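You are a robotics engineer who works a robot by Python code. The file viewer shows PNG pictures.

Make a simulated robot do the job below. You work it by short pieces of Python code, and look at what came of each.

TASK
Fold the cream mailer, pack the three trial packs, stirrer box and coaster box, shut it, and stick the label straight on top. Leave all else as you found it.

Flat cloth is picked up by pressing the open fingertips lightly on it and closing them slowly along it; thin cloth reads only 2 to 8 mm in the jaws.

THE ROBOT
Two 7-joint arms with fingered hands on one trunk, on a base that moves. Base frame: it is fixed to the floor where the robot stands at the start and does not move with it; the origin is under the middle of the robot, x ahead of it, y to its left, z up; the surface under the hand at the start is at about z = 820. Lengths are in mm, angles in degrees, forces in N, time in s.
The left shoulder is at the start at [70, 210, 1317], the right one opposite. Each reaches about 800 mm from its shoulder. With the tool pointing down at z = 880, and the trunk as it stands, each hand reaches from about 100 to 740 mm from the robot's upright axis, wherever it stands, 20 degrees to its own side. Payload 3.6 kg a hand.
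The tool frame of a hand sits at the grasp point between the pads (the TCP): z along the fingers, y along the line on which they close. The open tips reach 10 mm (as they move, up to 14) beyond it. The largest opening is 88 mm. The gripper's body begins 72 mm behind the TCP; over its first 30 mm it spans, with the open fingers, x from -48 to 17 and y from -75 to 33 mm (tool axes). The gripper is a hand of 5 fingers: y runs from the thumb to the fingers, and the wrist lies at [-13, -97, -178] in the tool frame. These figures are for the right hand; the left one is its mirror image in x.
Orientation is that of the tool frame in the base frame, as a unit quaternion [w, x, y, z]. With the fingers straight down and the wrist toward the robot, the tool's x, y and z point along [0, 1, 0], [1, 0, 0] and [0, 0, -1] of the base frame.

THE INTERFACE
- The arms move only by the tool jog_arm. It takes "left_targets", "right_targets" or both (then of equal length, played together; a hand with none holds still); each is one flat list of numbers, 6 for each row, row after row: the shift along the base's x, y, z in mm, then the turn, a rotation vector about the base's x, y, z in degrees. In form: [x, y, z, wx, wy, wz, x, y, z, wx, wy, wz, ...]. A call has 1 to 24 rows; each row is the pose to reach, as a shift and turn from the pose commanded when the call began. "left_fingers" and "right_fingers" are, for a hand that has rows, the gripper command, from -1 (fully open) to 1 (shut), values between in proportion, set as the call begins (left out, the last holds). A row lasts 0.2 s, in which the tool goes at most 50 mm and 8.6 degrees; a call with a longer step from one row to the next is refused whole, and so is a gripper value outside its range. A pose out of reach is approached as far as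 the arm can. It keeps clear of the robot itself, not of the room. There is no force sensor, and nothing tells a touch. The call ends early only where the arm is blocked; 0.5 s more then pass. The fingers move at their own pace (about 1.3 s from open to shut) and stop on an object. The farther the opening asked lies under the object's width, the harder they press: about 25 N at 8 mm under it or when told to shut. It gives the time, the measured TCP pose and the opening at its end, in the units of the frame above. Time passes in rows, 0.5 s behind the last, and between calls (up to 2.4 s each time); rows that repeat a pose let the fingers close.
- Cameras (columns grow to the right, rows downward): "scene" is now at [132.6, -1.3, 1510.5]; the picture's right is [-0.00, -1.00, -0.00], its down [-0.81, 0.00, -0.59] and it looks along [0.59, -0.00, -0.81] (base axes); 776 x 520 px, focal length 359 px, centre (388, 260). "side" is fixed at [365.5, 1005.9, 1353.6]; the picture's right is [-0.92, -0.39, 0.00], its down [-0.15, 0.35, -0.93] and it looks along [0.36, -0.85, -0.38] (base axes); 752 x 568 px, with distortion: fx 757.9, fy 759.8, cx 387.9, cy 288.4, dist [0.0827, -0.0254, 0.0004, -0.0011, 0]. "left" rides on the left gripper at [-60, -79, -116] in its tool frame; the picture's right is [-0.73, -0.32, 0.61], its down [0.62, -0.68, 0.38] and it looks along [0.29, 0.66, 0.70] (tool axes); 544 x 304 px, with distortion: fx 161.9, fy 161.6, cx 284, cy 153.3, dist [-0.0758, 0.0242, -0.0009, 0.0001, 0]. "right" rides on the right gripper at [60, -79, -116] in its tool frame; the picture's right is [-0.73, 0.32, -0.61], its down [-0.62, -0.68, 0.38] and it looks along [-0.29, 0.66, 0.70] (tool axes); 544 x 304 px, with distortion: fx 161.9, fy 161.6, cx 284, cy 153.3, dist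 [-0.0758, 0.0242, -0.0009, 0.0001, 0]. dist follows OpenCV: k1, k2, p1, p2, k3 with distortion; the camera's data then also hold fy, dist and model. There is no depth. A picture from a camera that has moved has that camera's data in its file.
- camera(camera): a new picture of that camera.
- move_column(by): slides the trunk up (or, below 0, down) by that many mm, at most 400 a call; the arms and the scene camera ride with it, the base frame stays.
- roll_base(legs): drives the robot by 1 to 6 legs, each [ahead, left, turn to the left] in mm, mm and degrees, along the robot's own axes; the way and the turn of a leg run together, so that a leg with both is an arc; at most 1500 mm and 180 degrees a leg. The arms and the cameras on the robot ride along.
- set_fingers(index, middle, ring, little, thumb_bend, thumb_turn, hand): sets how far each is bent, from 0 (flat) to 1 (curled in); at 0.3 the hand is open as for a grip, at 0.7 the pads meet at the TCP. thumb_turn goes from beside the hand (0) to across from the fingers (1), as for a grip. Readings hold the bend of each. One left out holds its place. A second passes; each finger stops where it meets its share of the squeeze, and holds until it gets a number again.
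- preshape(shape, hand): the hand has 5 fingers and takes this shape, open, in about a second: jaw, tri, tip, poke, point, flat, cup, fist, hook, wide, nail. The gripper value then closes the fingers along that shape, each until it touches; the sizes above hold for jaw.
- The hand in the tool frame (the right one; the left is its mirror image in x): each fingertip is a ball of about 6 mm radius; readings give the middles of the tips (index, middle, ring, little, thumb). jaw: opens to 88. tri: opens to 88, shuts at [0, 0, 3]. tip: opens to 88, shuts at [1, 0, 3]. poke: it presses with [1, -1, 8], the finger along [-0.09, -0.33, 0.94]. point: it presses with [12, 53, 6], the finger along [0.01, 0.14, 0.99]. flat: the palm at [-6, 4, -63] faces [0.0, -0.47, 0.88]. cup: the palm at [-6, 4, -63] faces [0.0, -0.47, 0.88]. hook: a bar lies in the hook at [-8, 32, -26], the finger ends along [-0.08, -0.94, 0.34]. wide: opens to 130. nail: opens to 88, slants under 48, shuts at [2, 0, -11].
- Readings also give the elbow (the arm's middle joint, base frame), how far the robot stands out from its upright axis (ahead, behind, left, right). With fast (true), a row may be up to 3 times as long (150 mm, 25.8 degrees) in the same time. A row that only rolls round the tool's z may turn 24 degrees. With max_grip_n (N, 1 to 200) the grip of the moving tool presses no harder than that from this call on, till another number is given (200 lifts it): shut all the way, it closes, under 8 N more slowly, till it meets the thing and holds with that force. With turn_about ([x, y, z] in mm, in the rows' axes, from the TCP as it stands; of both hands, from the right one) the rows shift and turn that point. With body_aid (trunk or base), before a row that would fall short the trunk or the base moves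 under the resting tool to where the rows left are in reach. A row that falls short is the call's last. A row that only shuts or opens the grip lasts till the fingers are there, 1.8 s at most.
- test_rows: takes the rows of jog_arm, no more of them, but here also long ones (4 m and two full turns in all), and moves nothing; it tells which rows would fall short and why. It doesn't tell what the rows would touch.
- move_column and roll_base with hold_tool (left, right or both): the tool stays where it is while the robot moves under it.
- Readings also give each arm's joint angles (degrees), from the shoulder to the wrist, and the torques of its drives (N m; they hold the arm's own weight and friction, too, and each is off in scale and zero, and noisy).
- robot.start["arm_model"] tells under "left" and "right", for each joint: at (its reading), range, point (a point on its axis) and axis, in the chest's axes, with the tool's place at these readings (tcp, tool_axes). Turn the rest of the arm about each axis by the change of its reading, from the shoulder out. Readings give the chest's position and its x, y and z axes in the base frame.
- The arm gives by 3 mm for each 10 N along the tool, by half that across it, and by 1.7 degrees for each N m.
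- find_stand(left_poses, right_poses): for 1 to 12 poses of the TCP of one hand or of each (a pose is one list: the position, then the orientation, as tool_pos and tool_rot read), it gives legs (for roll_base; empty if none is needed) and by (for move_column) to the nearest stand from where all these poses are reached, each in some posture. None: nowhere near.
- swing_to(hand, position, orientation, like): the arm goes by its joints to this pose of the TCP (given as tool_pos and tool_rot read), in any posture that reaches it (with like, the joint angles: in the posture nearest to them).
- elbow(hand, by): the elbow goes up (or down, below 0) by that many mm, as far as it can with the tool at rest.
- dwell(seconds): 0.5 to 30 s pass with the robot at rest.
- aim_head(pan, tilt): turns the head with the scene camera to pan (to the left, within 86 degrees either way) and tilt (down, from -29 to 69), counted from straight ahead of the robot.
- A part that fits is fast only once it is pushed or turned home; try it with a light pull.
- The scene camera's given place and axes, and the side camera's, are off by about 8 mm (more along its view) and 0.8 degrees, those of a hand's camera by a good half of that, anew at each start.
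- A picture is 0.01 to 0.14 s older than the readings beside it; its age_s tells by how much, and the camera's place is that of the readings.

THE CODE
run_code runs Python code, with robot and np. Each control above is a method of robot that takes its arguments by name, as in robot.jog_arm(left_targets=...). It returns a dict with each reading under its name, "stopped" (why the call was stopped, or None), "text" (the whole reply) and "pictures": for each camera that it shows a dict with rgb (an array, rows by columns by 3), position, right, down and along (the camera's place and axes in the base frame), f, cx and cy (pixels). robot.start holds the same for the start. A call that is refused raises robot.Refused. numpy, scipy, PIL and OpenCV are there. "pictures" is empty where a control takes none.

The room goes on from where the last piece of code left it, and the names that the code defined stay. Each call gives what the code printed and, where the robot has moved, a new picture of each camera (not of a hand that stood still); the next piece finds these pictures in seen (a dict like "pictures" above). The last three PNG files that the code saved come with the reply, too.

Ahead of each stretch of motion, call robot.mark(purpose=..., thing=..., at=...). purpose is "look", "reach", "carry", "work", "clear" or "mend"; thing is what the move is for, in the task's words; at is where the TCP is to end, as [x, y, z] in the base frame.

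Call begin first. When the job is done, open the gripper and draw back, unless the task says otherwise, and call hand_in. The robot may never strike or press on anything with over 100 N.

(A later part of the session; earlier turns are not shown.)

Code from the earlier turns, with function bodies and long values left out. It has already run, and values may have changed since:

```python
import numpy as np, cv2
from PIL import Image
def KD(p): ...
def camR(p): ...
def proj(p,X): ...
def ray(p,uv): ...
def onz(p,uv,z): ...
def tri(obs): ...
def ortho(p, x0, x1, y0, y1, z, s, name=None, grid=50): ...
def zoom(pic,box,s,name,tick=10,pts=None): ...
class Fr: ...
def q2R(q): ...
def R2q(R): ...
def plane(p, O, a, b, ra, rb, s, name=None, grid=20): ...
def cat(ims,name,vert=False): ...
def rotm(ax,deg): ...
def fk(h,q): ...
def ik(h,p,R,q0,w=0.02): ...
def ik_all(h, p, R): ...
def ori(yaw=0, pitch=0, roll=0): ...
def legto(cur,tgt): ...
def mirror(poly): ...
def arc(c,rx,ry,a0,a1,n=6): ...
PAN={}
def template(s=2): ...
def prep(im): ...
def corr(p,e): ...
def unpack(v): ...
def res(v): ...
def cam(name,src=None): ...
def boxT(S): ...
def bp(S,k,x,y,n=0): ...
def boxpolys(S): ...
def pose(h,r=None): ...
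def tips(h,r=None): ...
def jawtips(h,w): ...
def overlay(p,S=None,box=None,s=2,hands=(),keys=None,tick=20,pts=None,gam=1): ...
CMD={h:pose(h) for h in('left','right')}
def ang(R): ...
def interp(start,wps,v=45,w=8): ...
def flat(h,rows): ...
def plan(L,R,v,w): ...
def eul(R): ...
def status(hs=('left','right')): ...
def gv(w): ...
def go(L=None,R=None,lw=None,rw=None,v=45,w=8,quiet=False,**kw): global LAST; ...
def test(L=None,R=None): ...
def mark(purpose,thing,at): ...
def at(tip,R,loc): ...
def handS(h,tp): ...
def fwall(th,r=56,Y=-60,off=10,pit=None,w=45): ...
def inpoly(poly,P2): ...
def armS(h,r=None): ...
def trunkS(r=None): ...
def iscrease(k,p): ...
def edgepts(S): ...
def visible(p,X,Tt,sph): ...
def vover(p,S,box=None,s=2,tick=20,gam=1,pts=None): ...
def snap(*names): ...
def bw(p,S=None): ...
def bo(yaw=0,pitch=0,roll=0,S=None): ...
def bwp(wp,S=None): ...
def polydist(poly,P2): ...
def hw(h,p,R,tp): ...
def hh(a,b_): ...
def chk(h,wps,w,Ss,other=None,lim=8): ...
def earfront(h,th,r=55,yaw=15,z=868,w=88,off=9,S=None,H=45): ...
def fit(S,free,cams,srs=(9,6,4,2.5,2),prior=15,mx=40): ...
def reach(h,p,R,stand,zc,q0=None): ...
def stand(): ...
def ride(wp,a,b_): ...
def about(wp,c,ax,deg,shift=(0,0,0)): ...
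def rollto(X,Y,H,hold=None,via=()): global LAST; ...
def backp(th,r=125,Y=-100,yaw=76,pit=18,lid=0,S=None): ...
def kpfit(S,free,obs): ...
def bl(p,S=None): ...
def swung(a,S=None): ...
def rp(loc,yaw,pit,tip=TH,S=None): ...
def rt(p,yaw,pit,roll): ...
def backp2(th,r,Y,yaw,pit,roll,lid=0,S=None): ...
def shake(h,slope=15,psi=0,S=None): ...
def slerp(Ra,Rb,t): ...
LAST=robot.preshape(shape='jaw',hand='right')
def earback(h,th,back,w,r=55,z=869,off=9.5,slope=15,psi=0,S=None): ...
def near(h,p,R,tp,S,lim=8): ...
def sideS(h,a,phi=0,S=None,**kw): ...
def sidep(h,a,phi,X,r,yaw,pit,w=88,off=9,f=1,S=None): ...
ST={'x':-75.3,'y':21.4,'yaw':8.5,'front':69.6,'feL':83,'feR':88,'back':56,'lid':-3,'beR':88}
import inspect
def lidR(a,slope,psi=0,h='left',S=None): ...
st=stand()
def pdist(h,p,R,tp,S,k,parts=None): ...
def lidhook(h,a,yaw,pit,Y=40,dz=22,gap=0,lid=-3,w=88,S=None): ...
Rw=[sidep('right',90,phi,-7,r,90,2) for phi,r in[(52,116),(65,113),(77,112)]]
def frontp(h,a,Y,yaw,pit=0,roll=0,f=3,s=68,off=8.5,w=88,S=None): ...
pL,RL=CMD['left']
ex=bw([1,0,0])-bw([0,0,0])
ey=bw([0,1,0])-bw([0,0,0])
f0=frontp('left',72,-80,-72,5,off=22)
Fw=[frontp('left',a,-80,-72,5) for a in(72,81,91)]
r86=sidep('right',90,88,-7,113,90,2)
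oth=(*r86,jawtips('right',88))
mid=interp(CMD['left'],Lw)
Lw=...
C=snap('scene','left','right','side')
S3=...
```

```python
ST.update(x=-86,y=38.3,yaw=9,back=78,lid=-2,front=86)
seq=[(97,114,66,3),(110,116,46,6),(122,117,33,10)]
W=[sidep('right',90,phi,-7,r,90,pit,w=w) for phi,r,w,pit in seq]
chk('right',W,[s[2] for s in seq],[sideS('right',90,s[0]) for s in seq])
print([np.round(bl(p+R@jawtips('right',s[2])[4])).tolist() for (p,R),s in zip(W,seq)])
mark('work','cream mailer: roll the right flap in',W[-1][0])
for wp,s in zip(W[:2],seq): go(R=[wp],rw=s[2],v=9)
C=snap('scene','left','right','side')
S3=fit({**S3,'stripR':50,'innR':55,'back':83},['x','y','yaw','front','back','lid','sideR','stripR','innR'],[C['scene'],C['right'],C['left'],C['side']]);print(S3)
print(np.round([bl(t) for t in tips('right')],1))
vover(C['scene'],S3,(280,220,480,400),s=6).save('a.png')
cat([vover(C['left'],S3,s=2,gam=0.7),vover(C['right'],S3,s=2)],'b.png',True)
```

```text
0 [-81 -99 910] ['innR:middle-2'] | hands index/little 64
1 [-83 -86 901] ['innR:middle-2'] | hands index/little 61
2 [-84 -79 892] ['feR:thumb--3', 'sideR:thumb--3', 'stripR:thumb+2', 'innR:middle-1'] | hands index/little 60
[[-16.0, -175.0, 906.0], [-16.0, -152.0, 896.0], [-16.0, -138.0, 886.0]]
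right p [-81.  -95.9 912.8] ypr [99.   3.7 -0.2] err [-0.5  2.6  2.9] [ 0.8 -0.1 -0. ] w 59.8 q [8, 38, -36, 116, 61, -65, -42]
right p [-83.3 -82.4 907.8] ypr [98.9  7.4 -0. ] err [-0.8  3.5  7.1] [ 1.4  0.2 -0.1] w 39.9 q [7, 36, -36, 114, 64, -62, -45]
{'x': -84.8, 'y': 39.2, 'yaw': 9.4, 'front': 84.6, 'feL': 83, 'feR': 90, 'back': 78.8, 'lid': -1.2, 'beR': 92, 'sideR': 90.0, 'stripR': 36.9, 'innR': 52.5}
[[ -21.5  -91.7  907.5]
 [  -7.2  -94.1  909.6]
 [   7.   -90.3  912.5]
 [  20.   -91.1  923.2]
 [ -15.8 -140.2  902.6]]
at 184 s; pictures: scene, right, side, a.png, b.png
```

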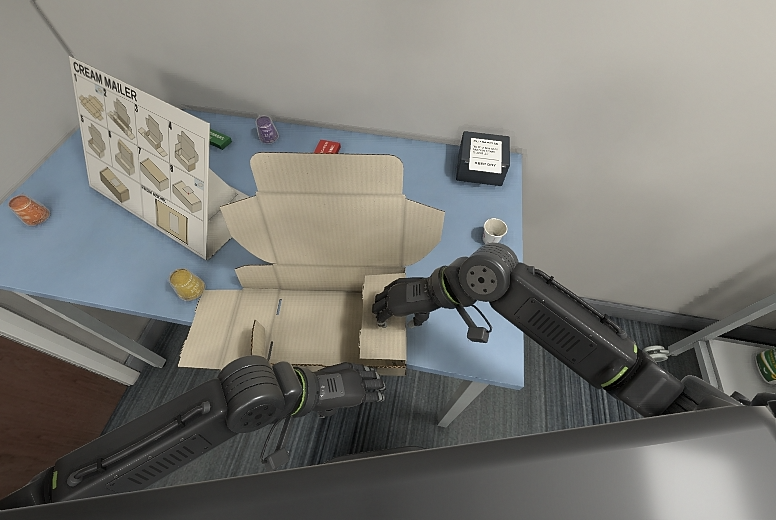

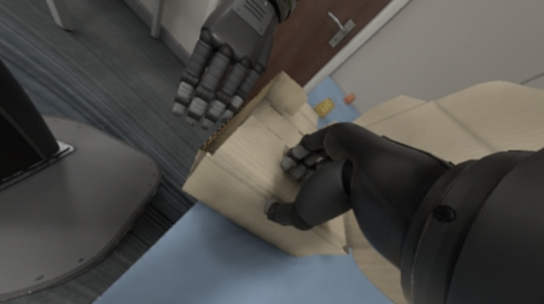

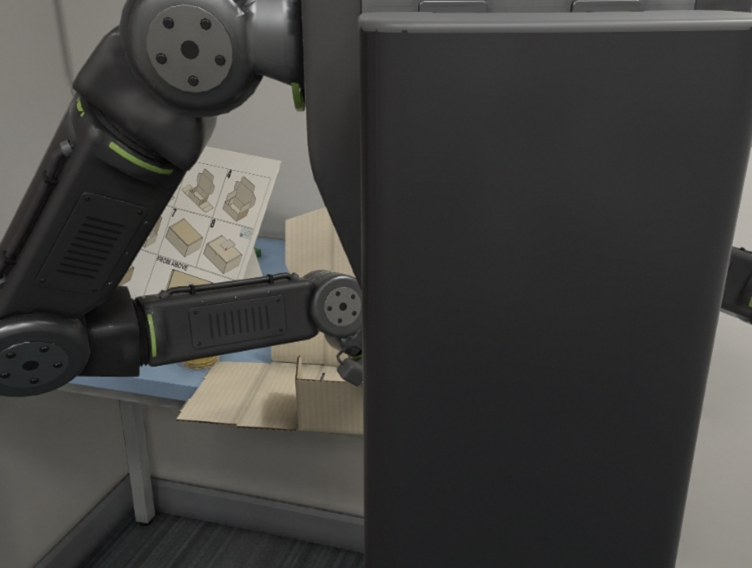

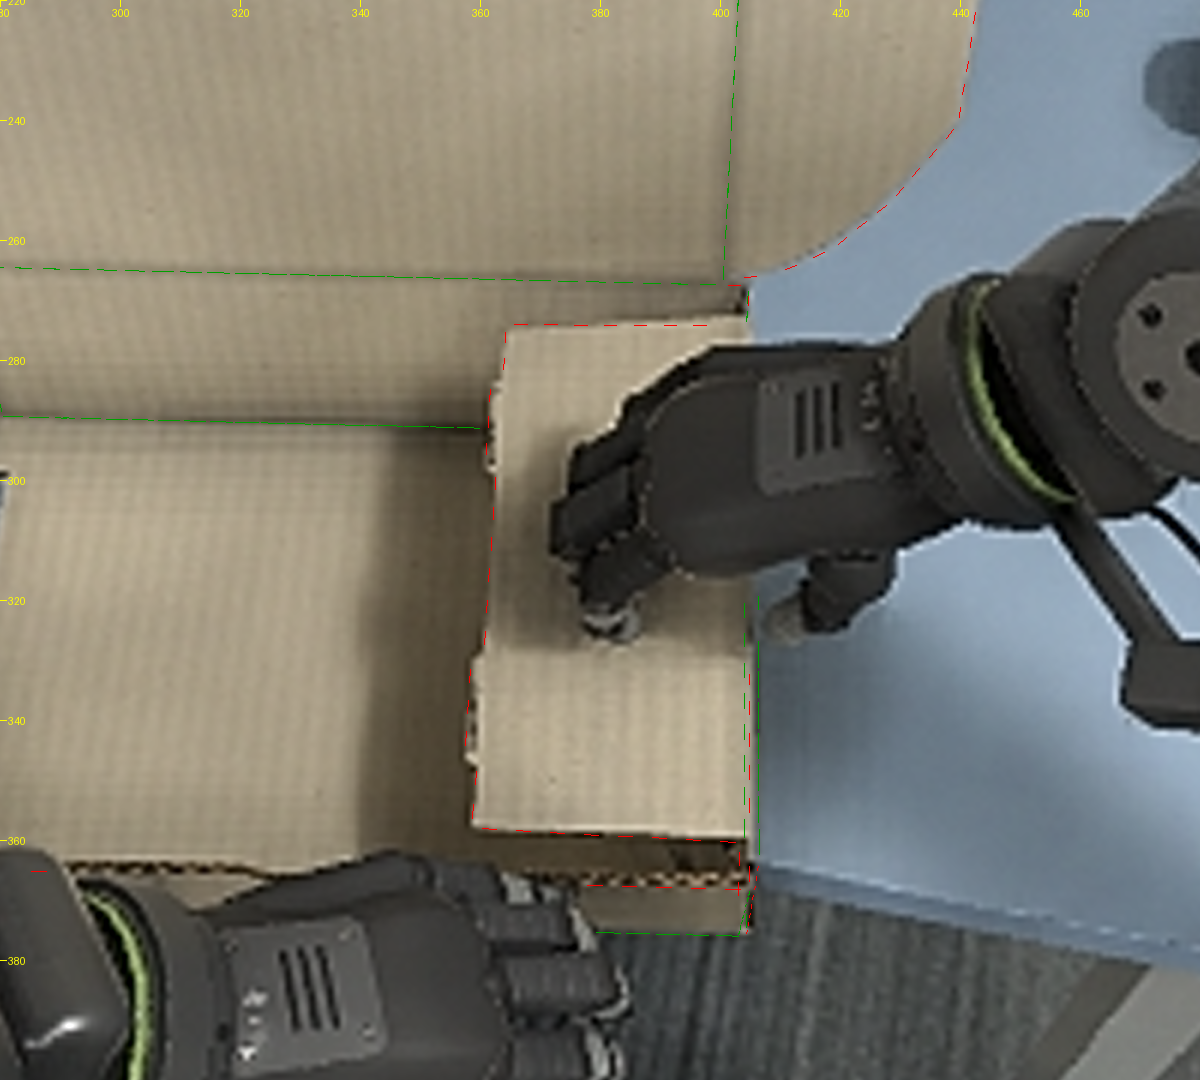

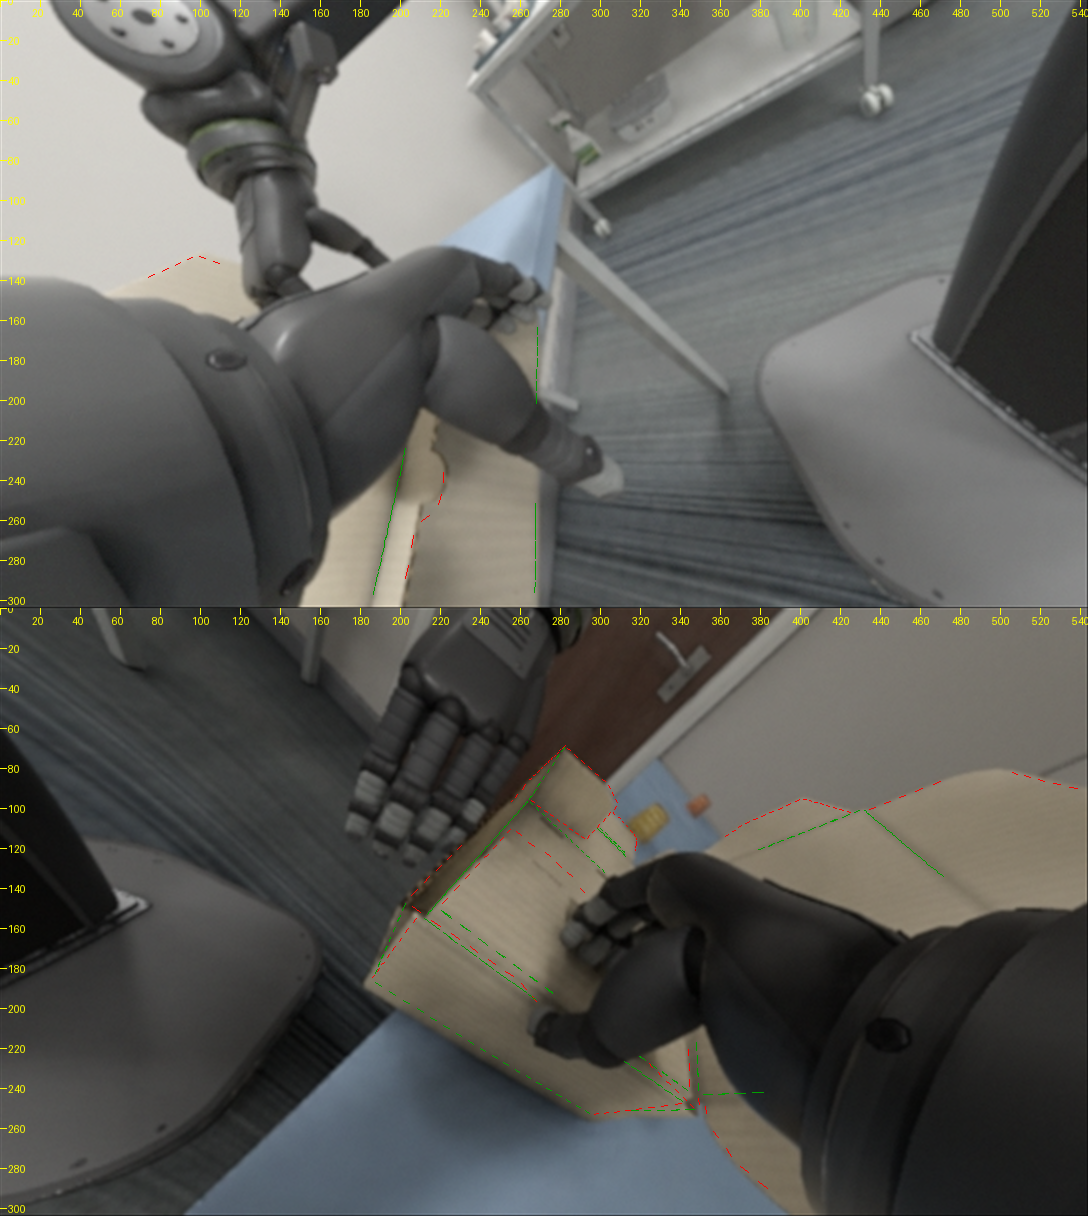

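```python
print(np.array(LAST['right_fingertips'])); print([k for k in LAST if 'right' in k]); print(LAST['right_torques'] if 'right_torques' in LAST else '')
q=dict(C['right']); q['rgb']=((q['rgb']/255.)**0.7*255).astype(np.uint8)
zoom(q,(170,90,380,280),7,'a.png',tick=20)
q=dict(C['scene']); q['rgb']=((q['rgb']/255.)**0.7*255).astype(np.uint8)
cat([zoom(q,(345,255,420,305),12,None),zoom(q,(345,335,420,385),12,None)],'b.png',True)
q=dict(C['left']); q['rgb']=((q['rgb']/255.)**0.7*255).astype(np.uint8)
zoom(q,(60,60,300,304),5,'c.png',tick=20)
print(PAN['beR'],PAN['innR'],PAN['feR'])
```

```text
[[  5.3  27.7   3.9]
 [ -9.   25.6   1.5]
 [-23.2  29.8  -0.9]
 [-36.2  30.4 -11.6]
 [ -0.5 -21.    2.5]]
['right_tool_pos', 'right_tool_rot', 'right_width', 'right_shape', 'right_bend', 'right_fingertips', 'right_joint angles', 'right_joint torques', 'right_elbow', "right joints allow a turn about the tool's z of"]

[(90, -130), (163, -130), (160, -187), (149, -212), (90, -212)] [(-83, -217), (83, -217), (81, -293), (62, -293), (60, -296.5), (32, -296.5), (30, -293), (-30, -293), (-32, -296.5), (-60, -296.5), (-62, -293), (-81, -293)] [(-90, -130), (-90, -212), (-149, -212), (-160, -187), (-163, -130)]
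at 184 s; pictures: a.png, b.png, c.png
```

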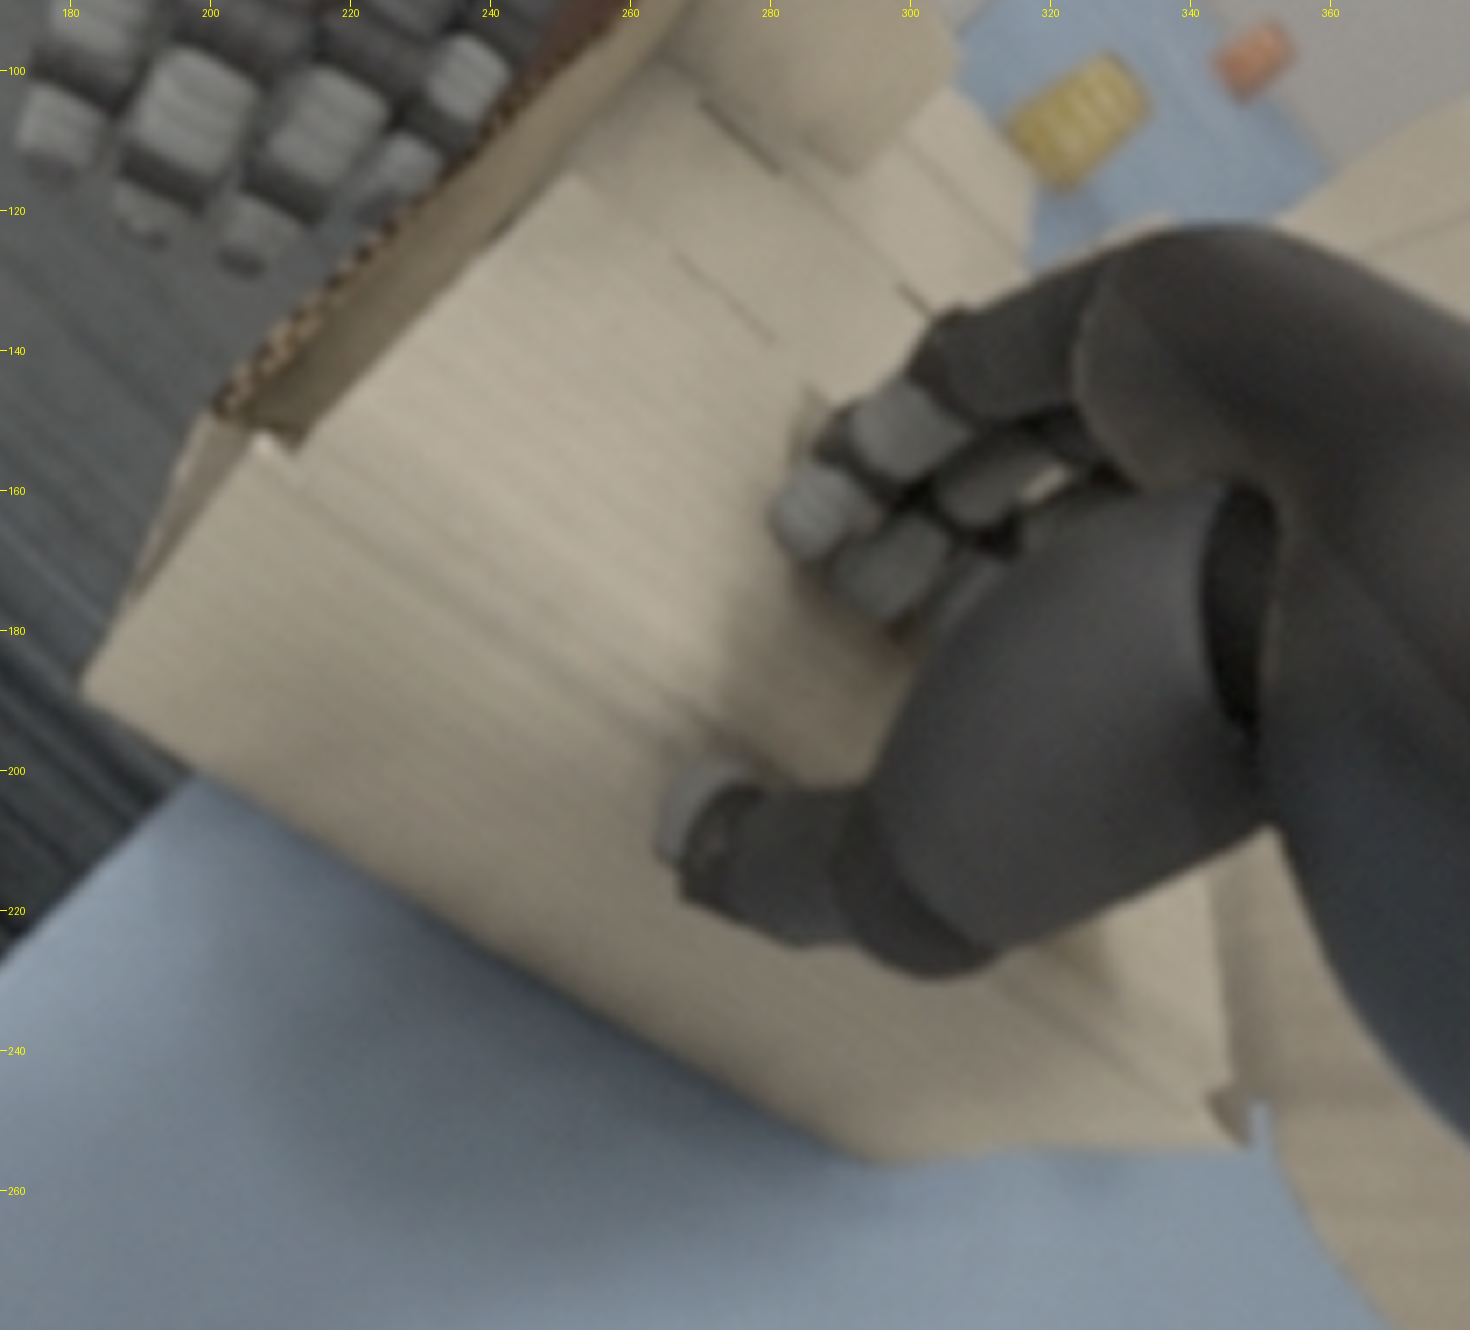

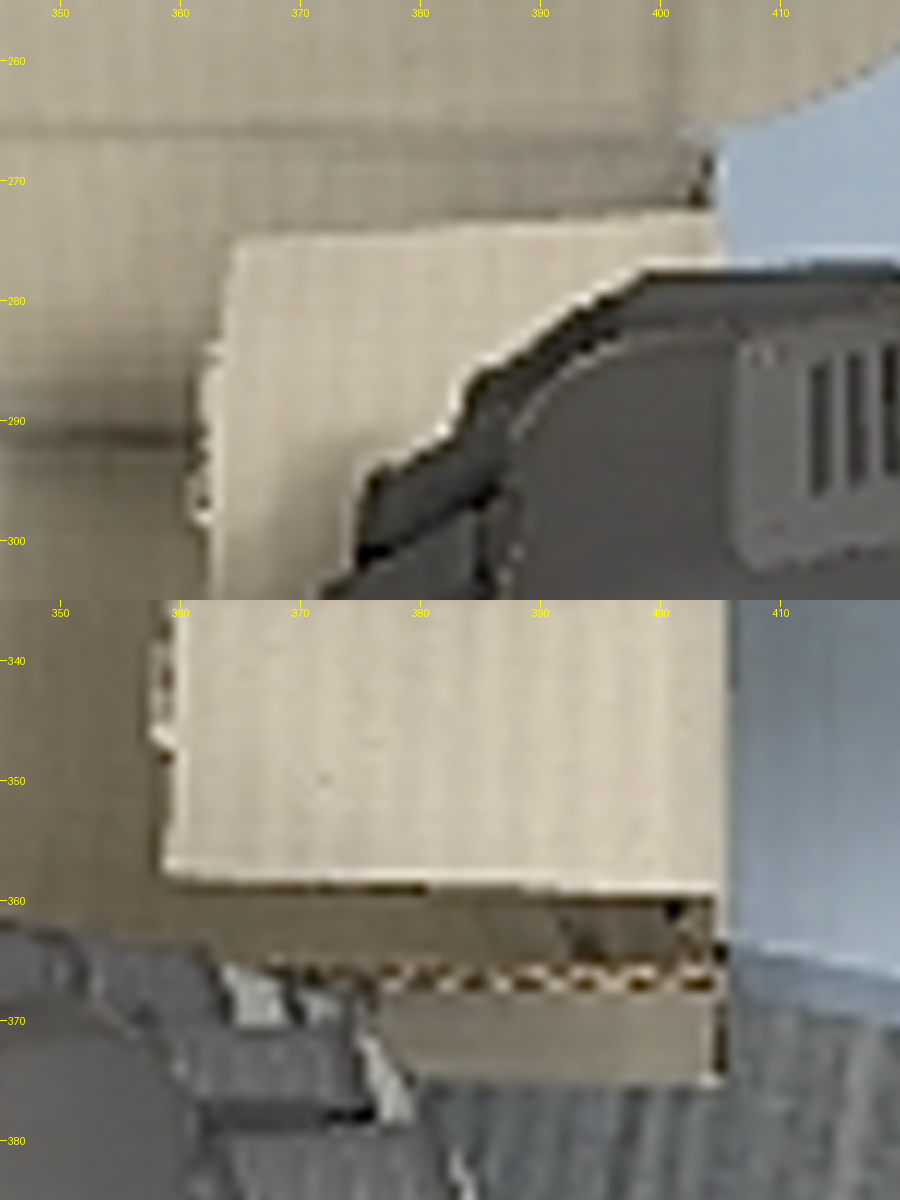

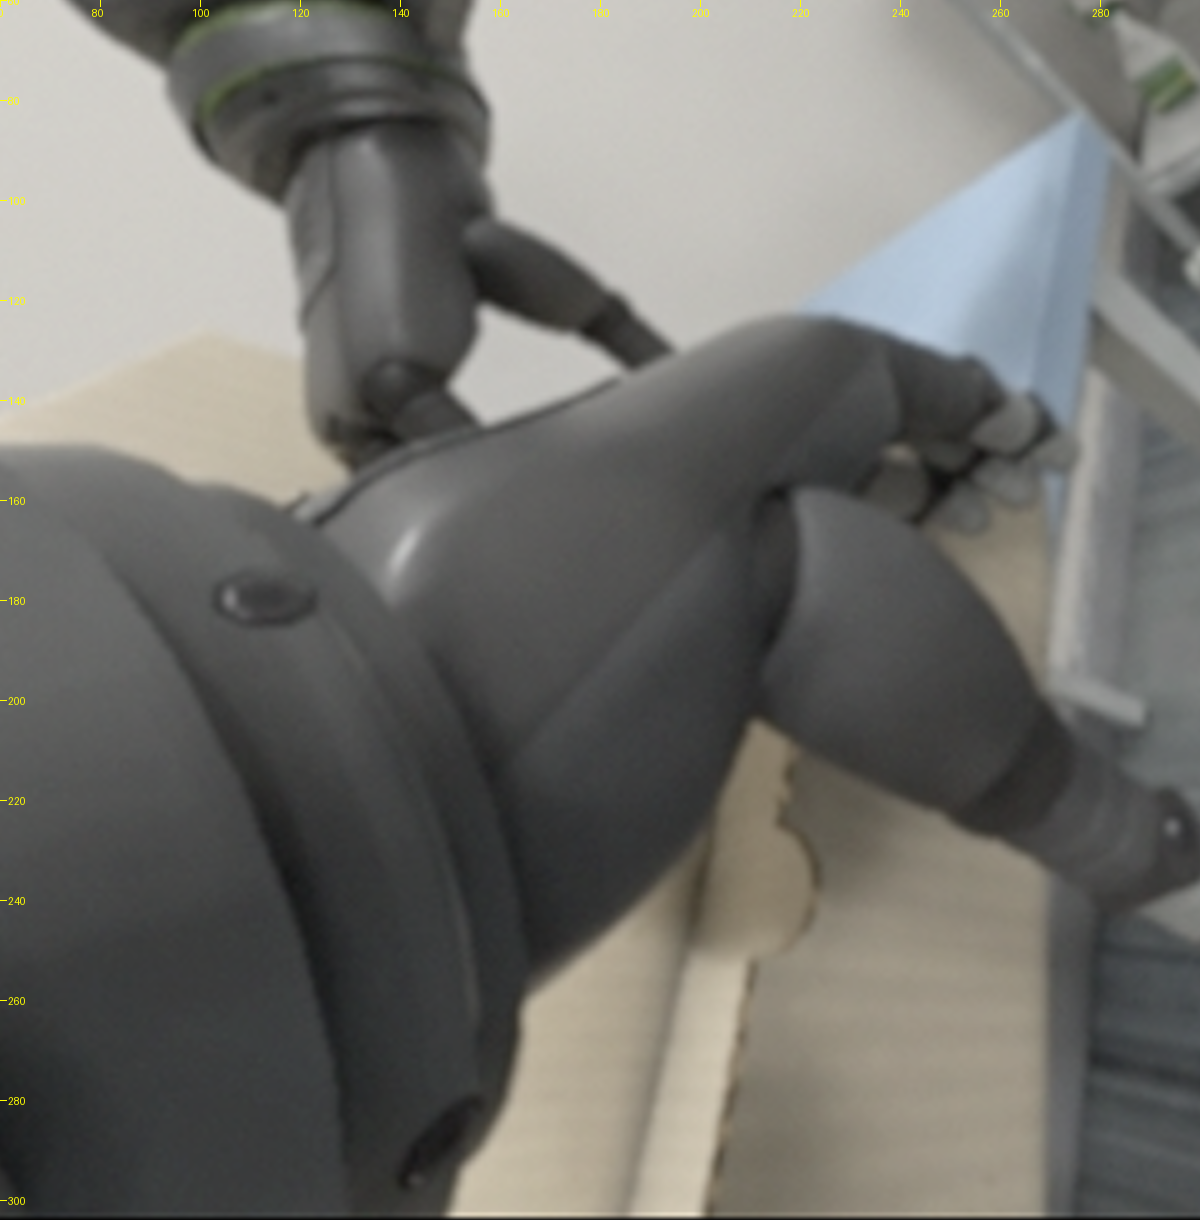

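```python
for a,b in[((358.8,357.7),(252,115)),((404,359.5),(207.5,153)),((405,367),(200,149)),((405,375),(182,188)),((404.5,272.5),(347,252))]:
    r_=tri([(C['scene'],a),(C['right'],b)]) if len(inspect.signature(tri).parameters)==1 else None
    print(r_)
print(LAST['right_joint torques'],LAST['right_bend'])
```

```text
(array([-154.65,  -25.19,  896.41]), [array([0.2, 1. ]), array([1.4, 0.5])])
(array([-146.62, -103.18,  899.02]), [array([1.3, 2.8]), array([6.5, 0.9])])
(array([-155.36, -105.33,  895.88]), [array([0.6, 1.2]), array([2.8, 0.4])])
(array([-148.19, -108.02,  820.25]), [array([0.6, 1.1]), array([ 2.3, -0.1])])
(array([ 29.06, -75.47, 897.75]), [array([ 1.2, -1.1]), array([-1.8, -2.6])])
[-0.1, 6.39, -1.38, -3.19, -1.89, -1.96, -0.18] [0.51, 0.53, 0.49, 0.5, 0.55, 1.0]
at 184 s; pictures: none, as the robot has not moved
```

```python
C=snap('scene','right')
fr=[robot.camera(camera='scene')['pictures']['scene']['rgb'].astype(float) for i in range(6)]
q=dict(C['scene']); q['rgb']=((np.mean(fr,0)/255.)**0.7*255).astype(np.uint8)
Q={**S3,'x':-85.5,'y':39,'yaw':9.2,'front':86.5,'stripR':40,'innR':58}
ims=[]
for box,k,sg in[((385,352,415,378),'feR',-1),((390,260,420,280),'beR',1)]:
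    pts=[bp({**Q,k:th},k,sg*163,-130-r) for th in(90,120) for r in(0,5,10,15)]
    ims.append(cat([zoom(q,box,24,None),zoom(q,box,24,None,pts=pts)],'t.png',False) or Image.open('t.png').copy())
cat(ims,'a.png',True)
fr=[robot.camera(camera='right')['pictures']['right']['rgb'].astype(float) for i in range(6)]
q=dict(C['right']); q['rgb']=((np.mean(fr,0)/255.)**0.7*255).astype(np.uint8)
cat([zoom(q,(180,135,230,195),14,None),zoom(q,(320,215,370,275),14,None)],'b.png',False)
```

```text
at 184 s; pictures: t.png, a.png, b.png
```

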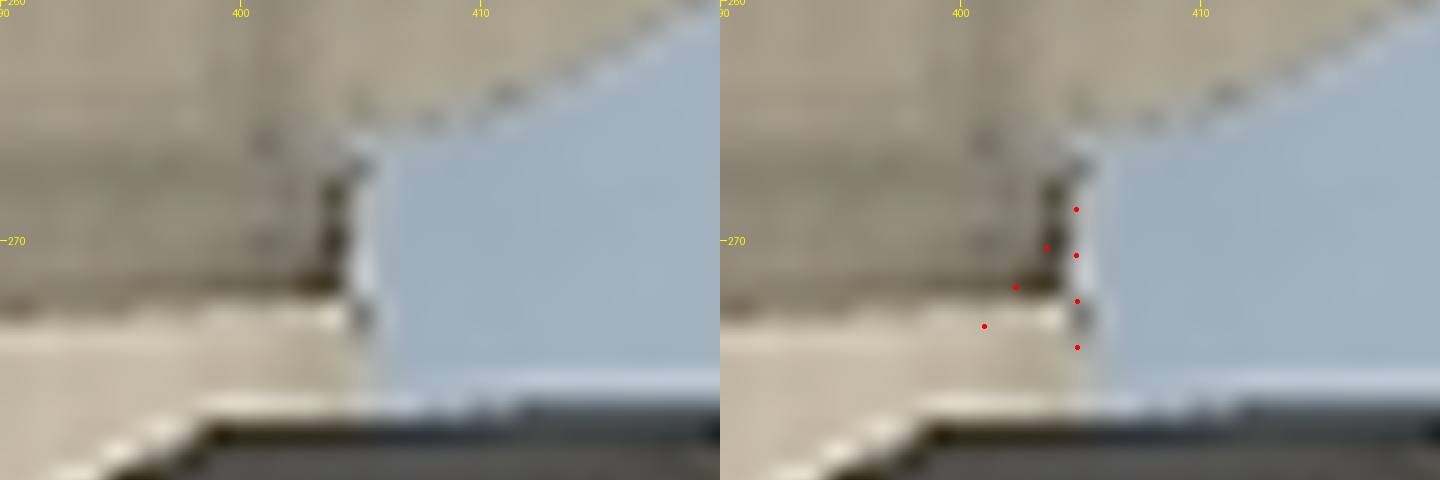

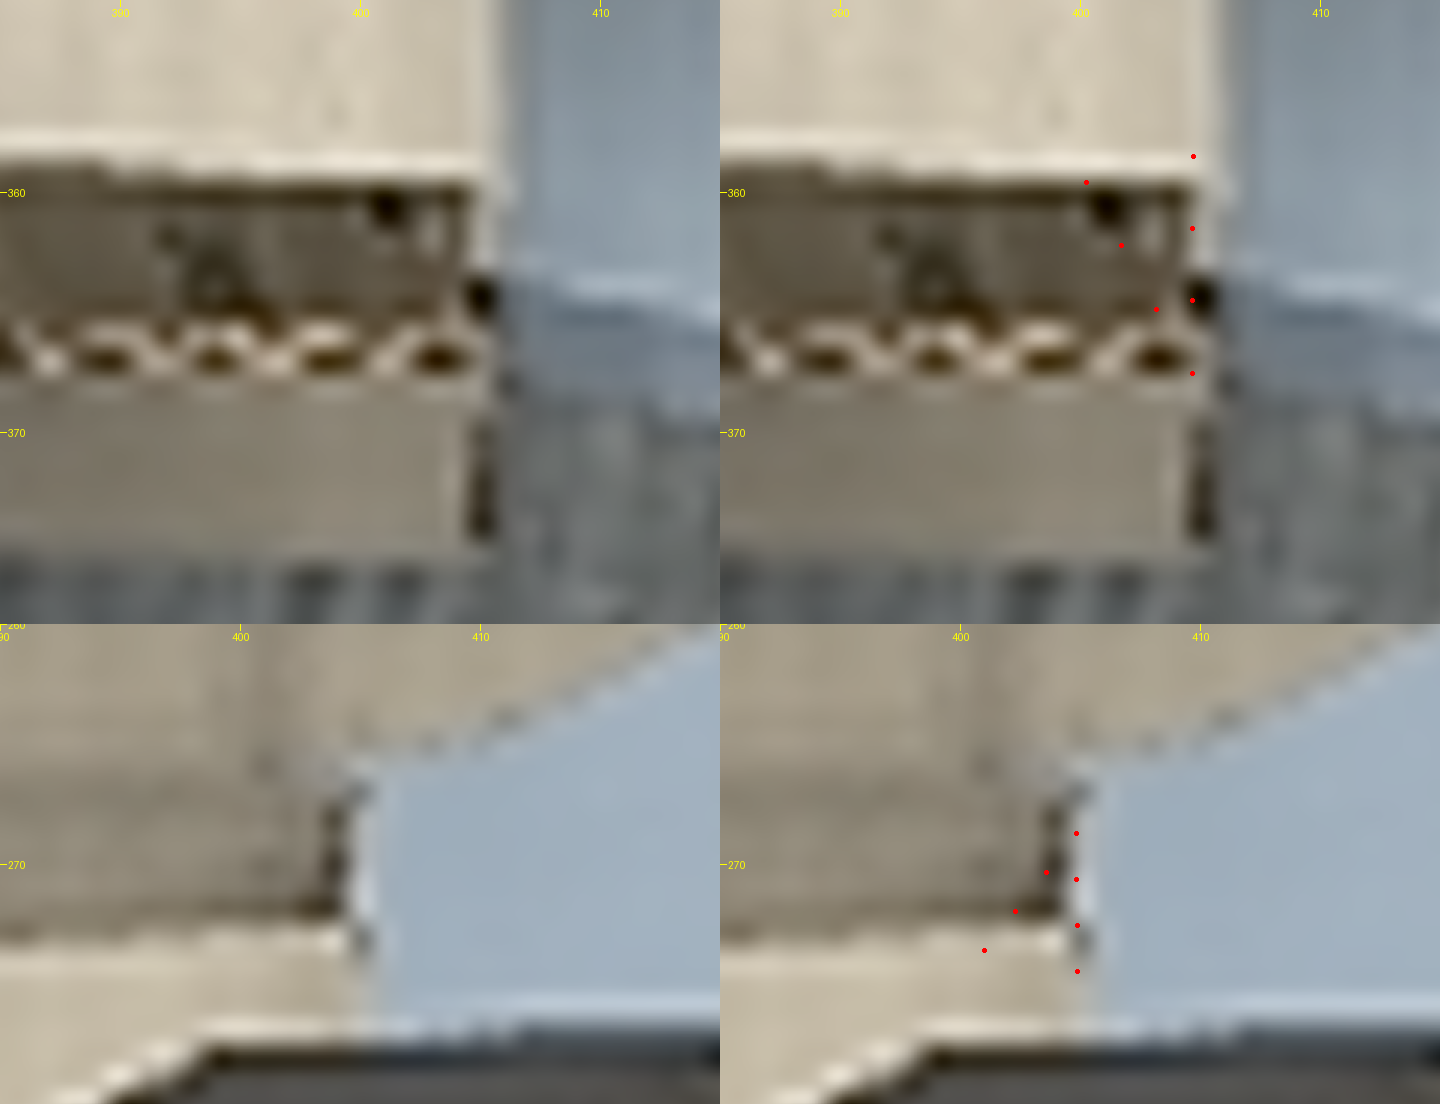

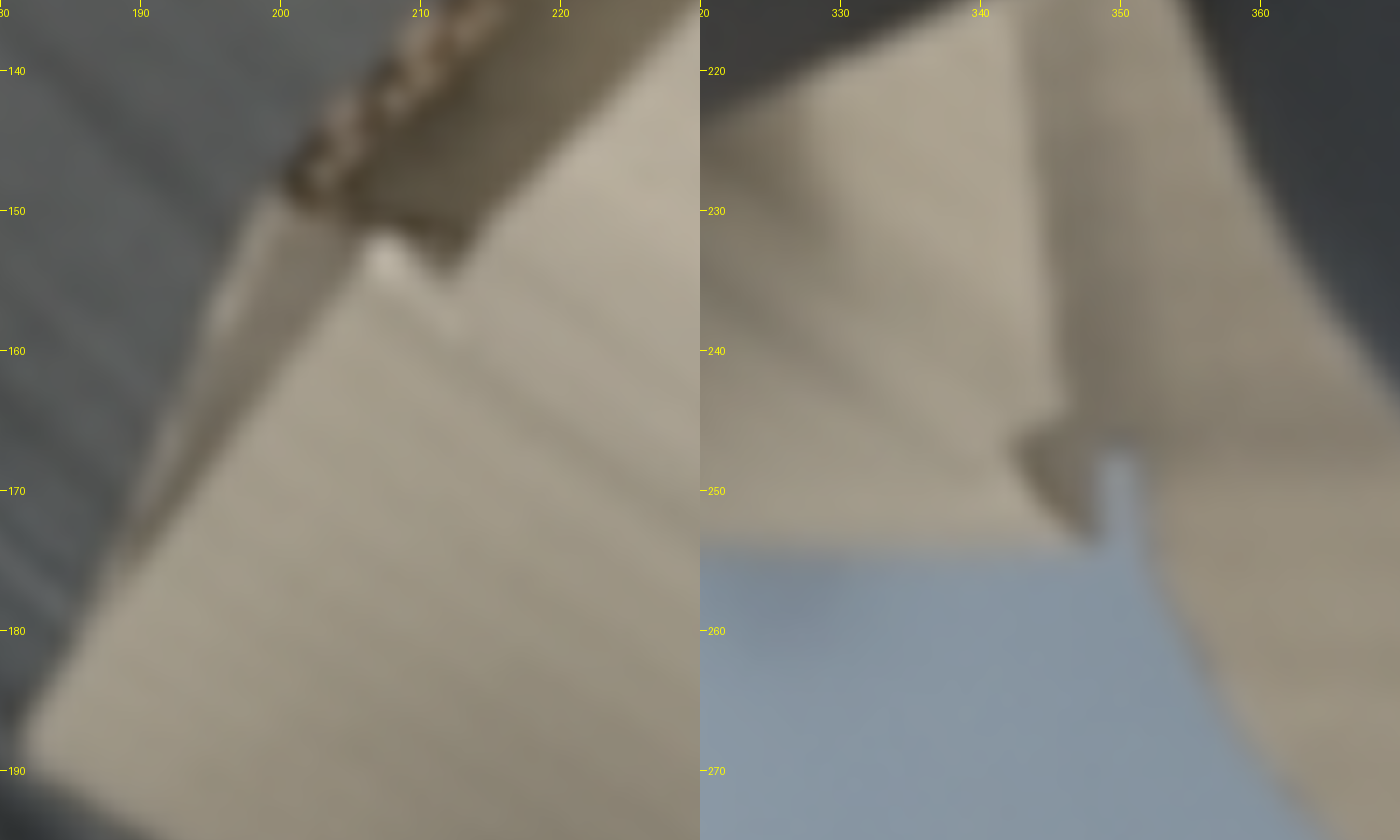

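```python
ST.update(x=-85.5,y=39,yaw=9.2)
wp=sidep('right',90,96,-7,122,90,6,w=70)
mark('mend','cream mailer: ease the right flap, front wall upright',wp[0])
pL,RL=CMD['left']
go(R=[wp],L=[(pL+ex*4.5,RL)],rw=70,v=8)
print(np.array(LAST['right_fingertips']),LAST['right_bend'],LAST['right_joint torques']); print(np.round([bl(t) for t in tips('right')],1))
def avg(n,k=4):
    fr=[robot.camera(camera=n)['pictures'] for i in range(k)]; q=cam(n,fr[0]); q['rgb']=np.mean([f[n]['rgb'].astype(float) for f in fr],0).astype(np.uint8); return q
def gz(p,box,s,name=None,g=0.7,**k):
    q=dict(p); q['rgb']=((q['rgb']/255.)**g*255).astype(np.uint8); return zoom(q,box,s,name,**k)
C={n:avg(n) for n in('scene','right','left','side')}
S3=fit({**S3,'stripR':40,'innR':52,'front':89},['x','y','yaw','front','back','lid','sideR','stripR','innR'],list(C.values()));print(S3)
cat([gz(C['scene'],(345,255,420,305),12),gz(C['scene'],(345,335,420,385),12)],'a.png',True)
gz(C['right'],(170,90,380,280),6,'b.png',tick=20)
```

```text
left p [-218.   -26.6  868.5] ypr [-63.1   5.   -0.1] err [-1.6  2.  -0.8] [-0.   0.1 -0. ] w 84.7 q [6, 41, -61, 122, 39, -48, -21]
right p [-81.7 -90.1 908.5] ypr [99.3  6.1 -0.1] err [-1.2  2.   1.1] [ 0.1 -0.1  0.1] w 74.5 q [7, 37, -35, 114, 64, -63, -45]
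[[  4.7  42.    3.3]
 [ -8.7  49.8   2.8]
 [-23.1  40.8  -0.2]
 [-36.3  41.5 -13.4]
 [  0.1 -42.8   1.7]] [0.37, 0.3, 0.39, 0.41, 0.39, 0.98] [5.27, 4.32, 2.93, 3.23, 0.08, -0.17, -0.01]
[[ -21.7  -85.9  909.7]
 [  -8.3  -78.2  911. ]
 [   6.1  -87.4  913.1]
 [  19.3  -88.1  926.3]
 [ -16.9 -170.4  902.2]]
{'x': -80.2, 'y': 42.2, 'yaw': 10.0, 'front': 84.7, 'feL': 83, 'feR': 90, 'back': 79.6, 'lid': -2.5, 'beR': 92, 'sideR': 85.5, 'stripR': 42.2, 'innR': 52.9}
at 185 s; pictures: scene, right, left, side, a.png, b.png
```

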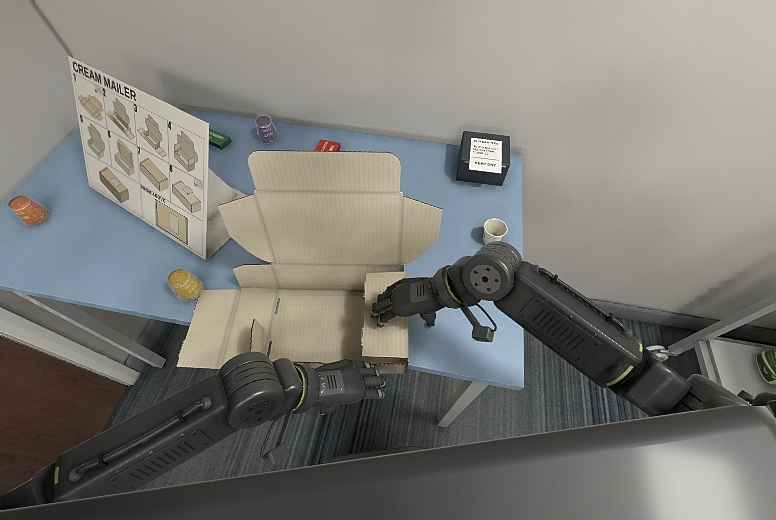

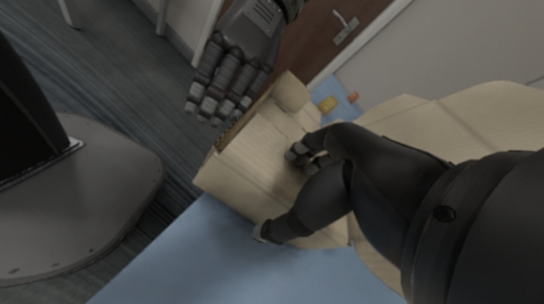

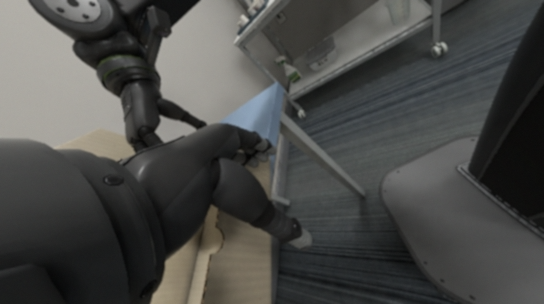

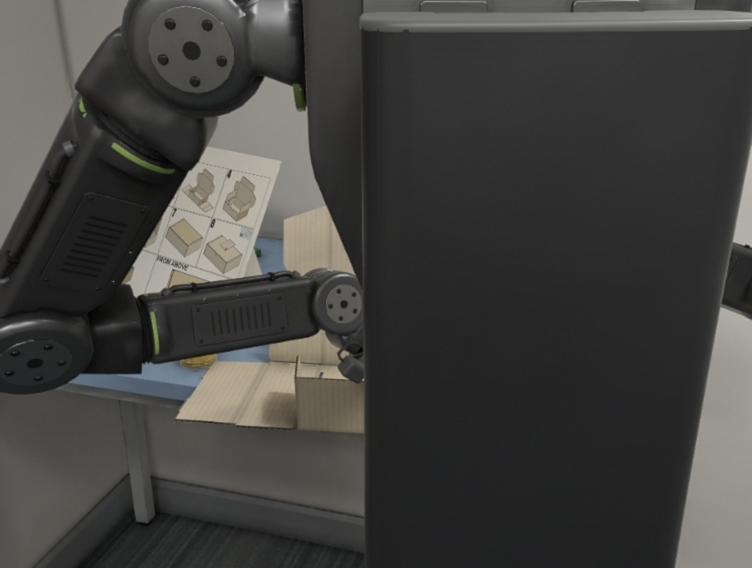

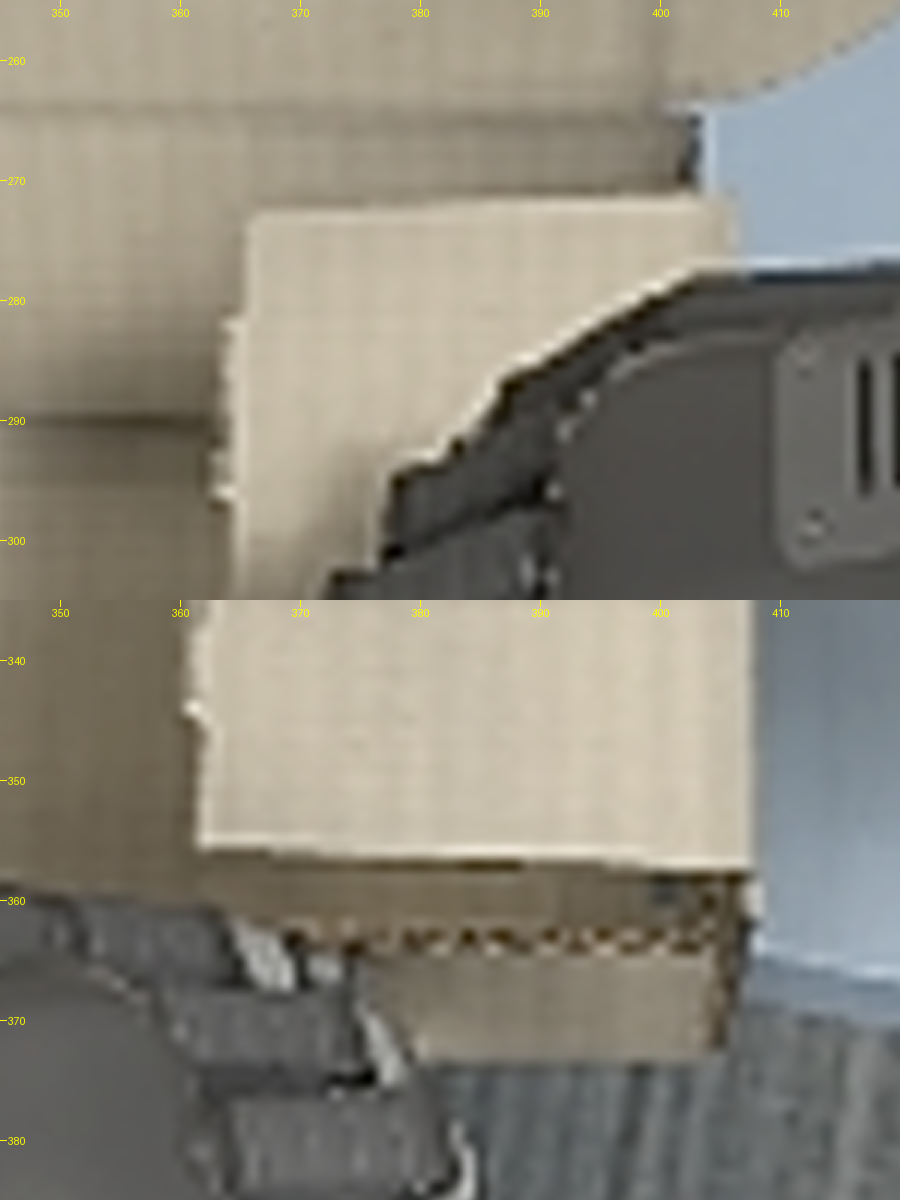

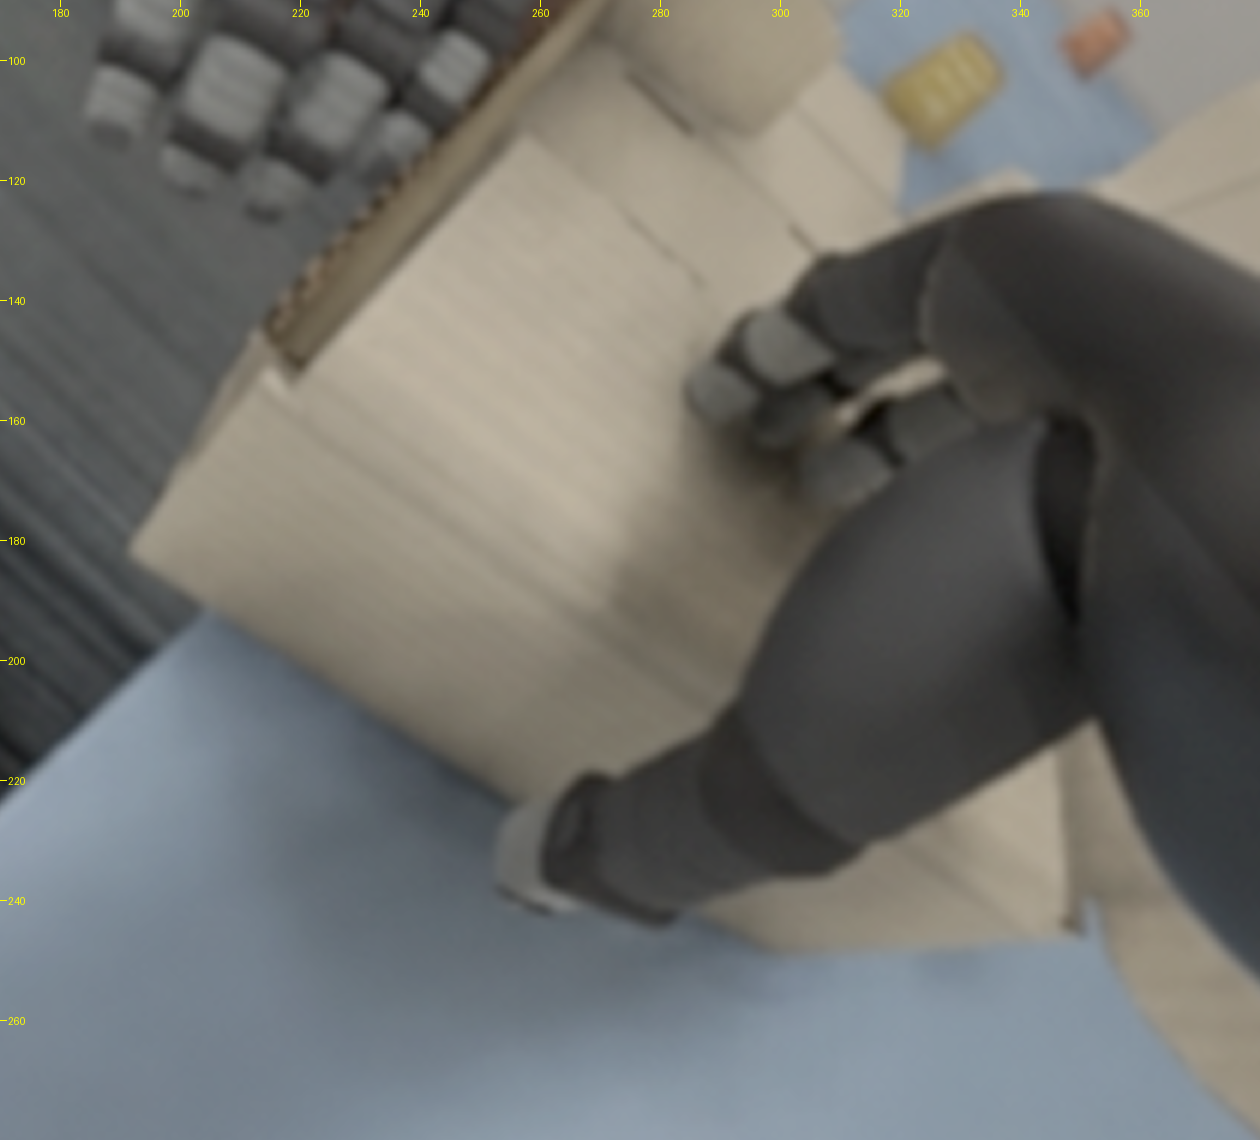

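```python
def Jac(h,r=None):
    r=r or LAST; q=np.array(r[h+'_joint angles'],float); p,R,pts,axs=fk(h,q); Rw=pose(h,r)[1]@R.T
    return np.array([Rw@np.cross(a,p-c) for a,c in zip(axs,pts)])/1000
def dF(h,t0,t1=None):
    t1=LAST[h+'_joint torques'] if t1 is None else t1
    return np.round(np.linalg.lstsq(Jac(h),np.array(t1)-np.array(t0),rcond=None)[0],1)
TQ0=LAST['right_joint torques']
print('force before',dF('right',TQ0,[-0.1,6.39,-1.38,-3.19,-1.89,-1.96,-0.18]))
ST.update(x=-80.5,y=42,yaw=10)
pR,RR_=CMD['right']; ex=bw([1,0,0])-bw([0,0,0]); ey=bw([0,1,0])-bw([0,0,0])
mark('work','cream mailer: roll the right flap in',pR+[0,0,-9])
go(R=[(pR+ey*2+[0,0,-9],RR_)],v=5)
print(dF('right',TQ0),np.array(LAST['right_fingertips']),LAST['right_bend']); print(np.round([bl(t) for t in tips('right')],1))
C={n:avg(n,2) for n in('scene','right','left','side')}
S3=fit({**S3,'stripR':45,'innR':58},['x','y','yaw','front','back','lid','sideR','stripR','innR'],list(C.values()));print(S3)
vover(C['scene'],S3,(330,245,450,385),s=8,gam=0.7).save('a.png')
vover(C['right'],S3,(170,90,380,280),s=6,gam=0.7).save('b.png')
```

```text
force before [  0.7   1.8 -21.8]
right p [-82.6 -85.5 904.3] ypr [99.6  7.2 -0.3] err [-1.7  4.5  5.9] [ 1.3 -0.1  0.4] w 70.7 q [7, 37, -36, 113, 64, -62, -47]
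[  1.6  -1.8 -12. ] [[  4.6  41.7   3.7]
 [ -8.6  43.6   3.2]
 [-23.1  40.8  -0.2]
 [-36.2  41.9 -12.3]
 [  0.1 -42.8   1.7]] [0.38, 0.36, 0.39, 0.39, 0.39, 0.98]
[[ -28.5  -83.4  905.9]
 [ -15.3  -81.7  906.7]
 [  -0.8  -85.   909.8]
 [  12.2  -85.5  922. ]
 [ -24.6 -167.5  897.2]]
{'x': -81.8, 'y': 42.3, 'yaw': 9.8, 'front': 86.6, 'feL': 83, 'feR': 90, 'back': 79.7, 'lid': -2.0, 'beR': 92, 'sideR': 86.6, 'stripR': 38.0, 'innR': 55.5}
at 186 s; pictures: scene, right, side, a.png, b.png
```

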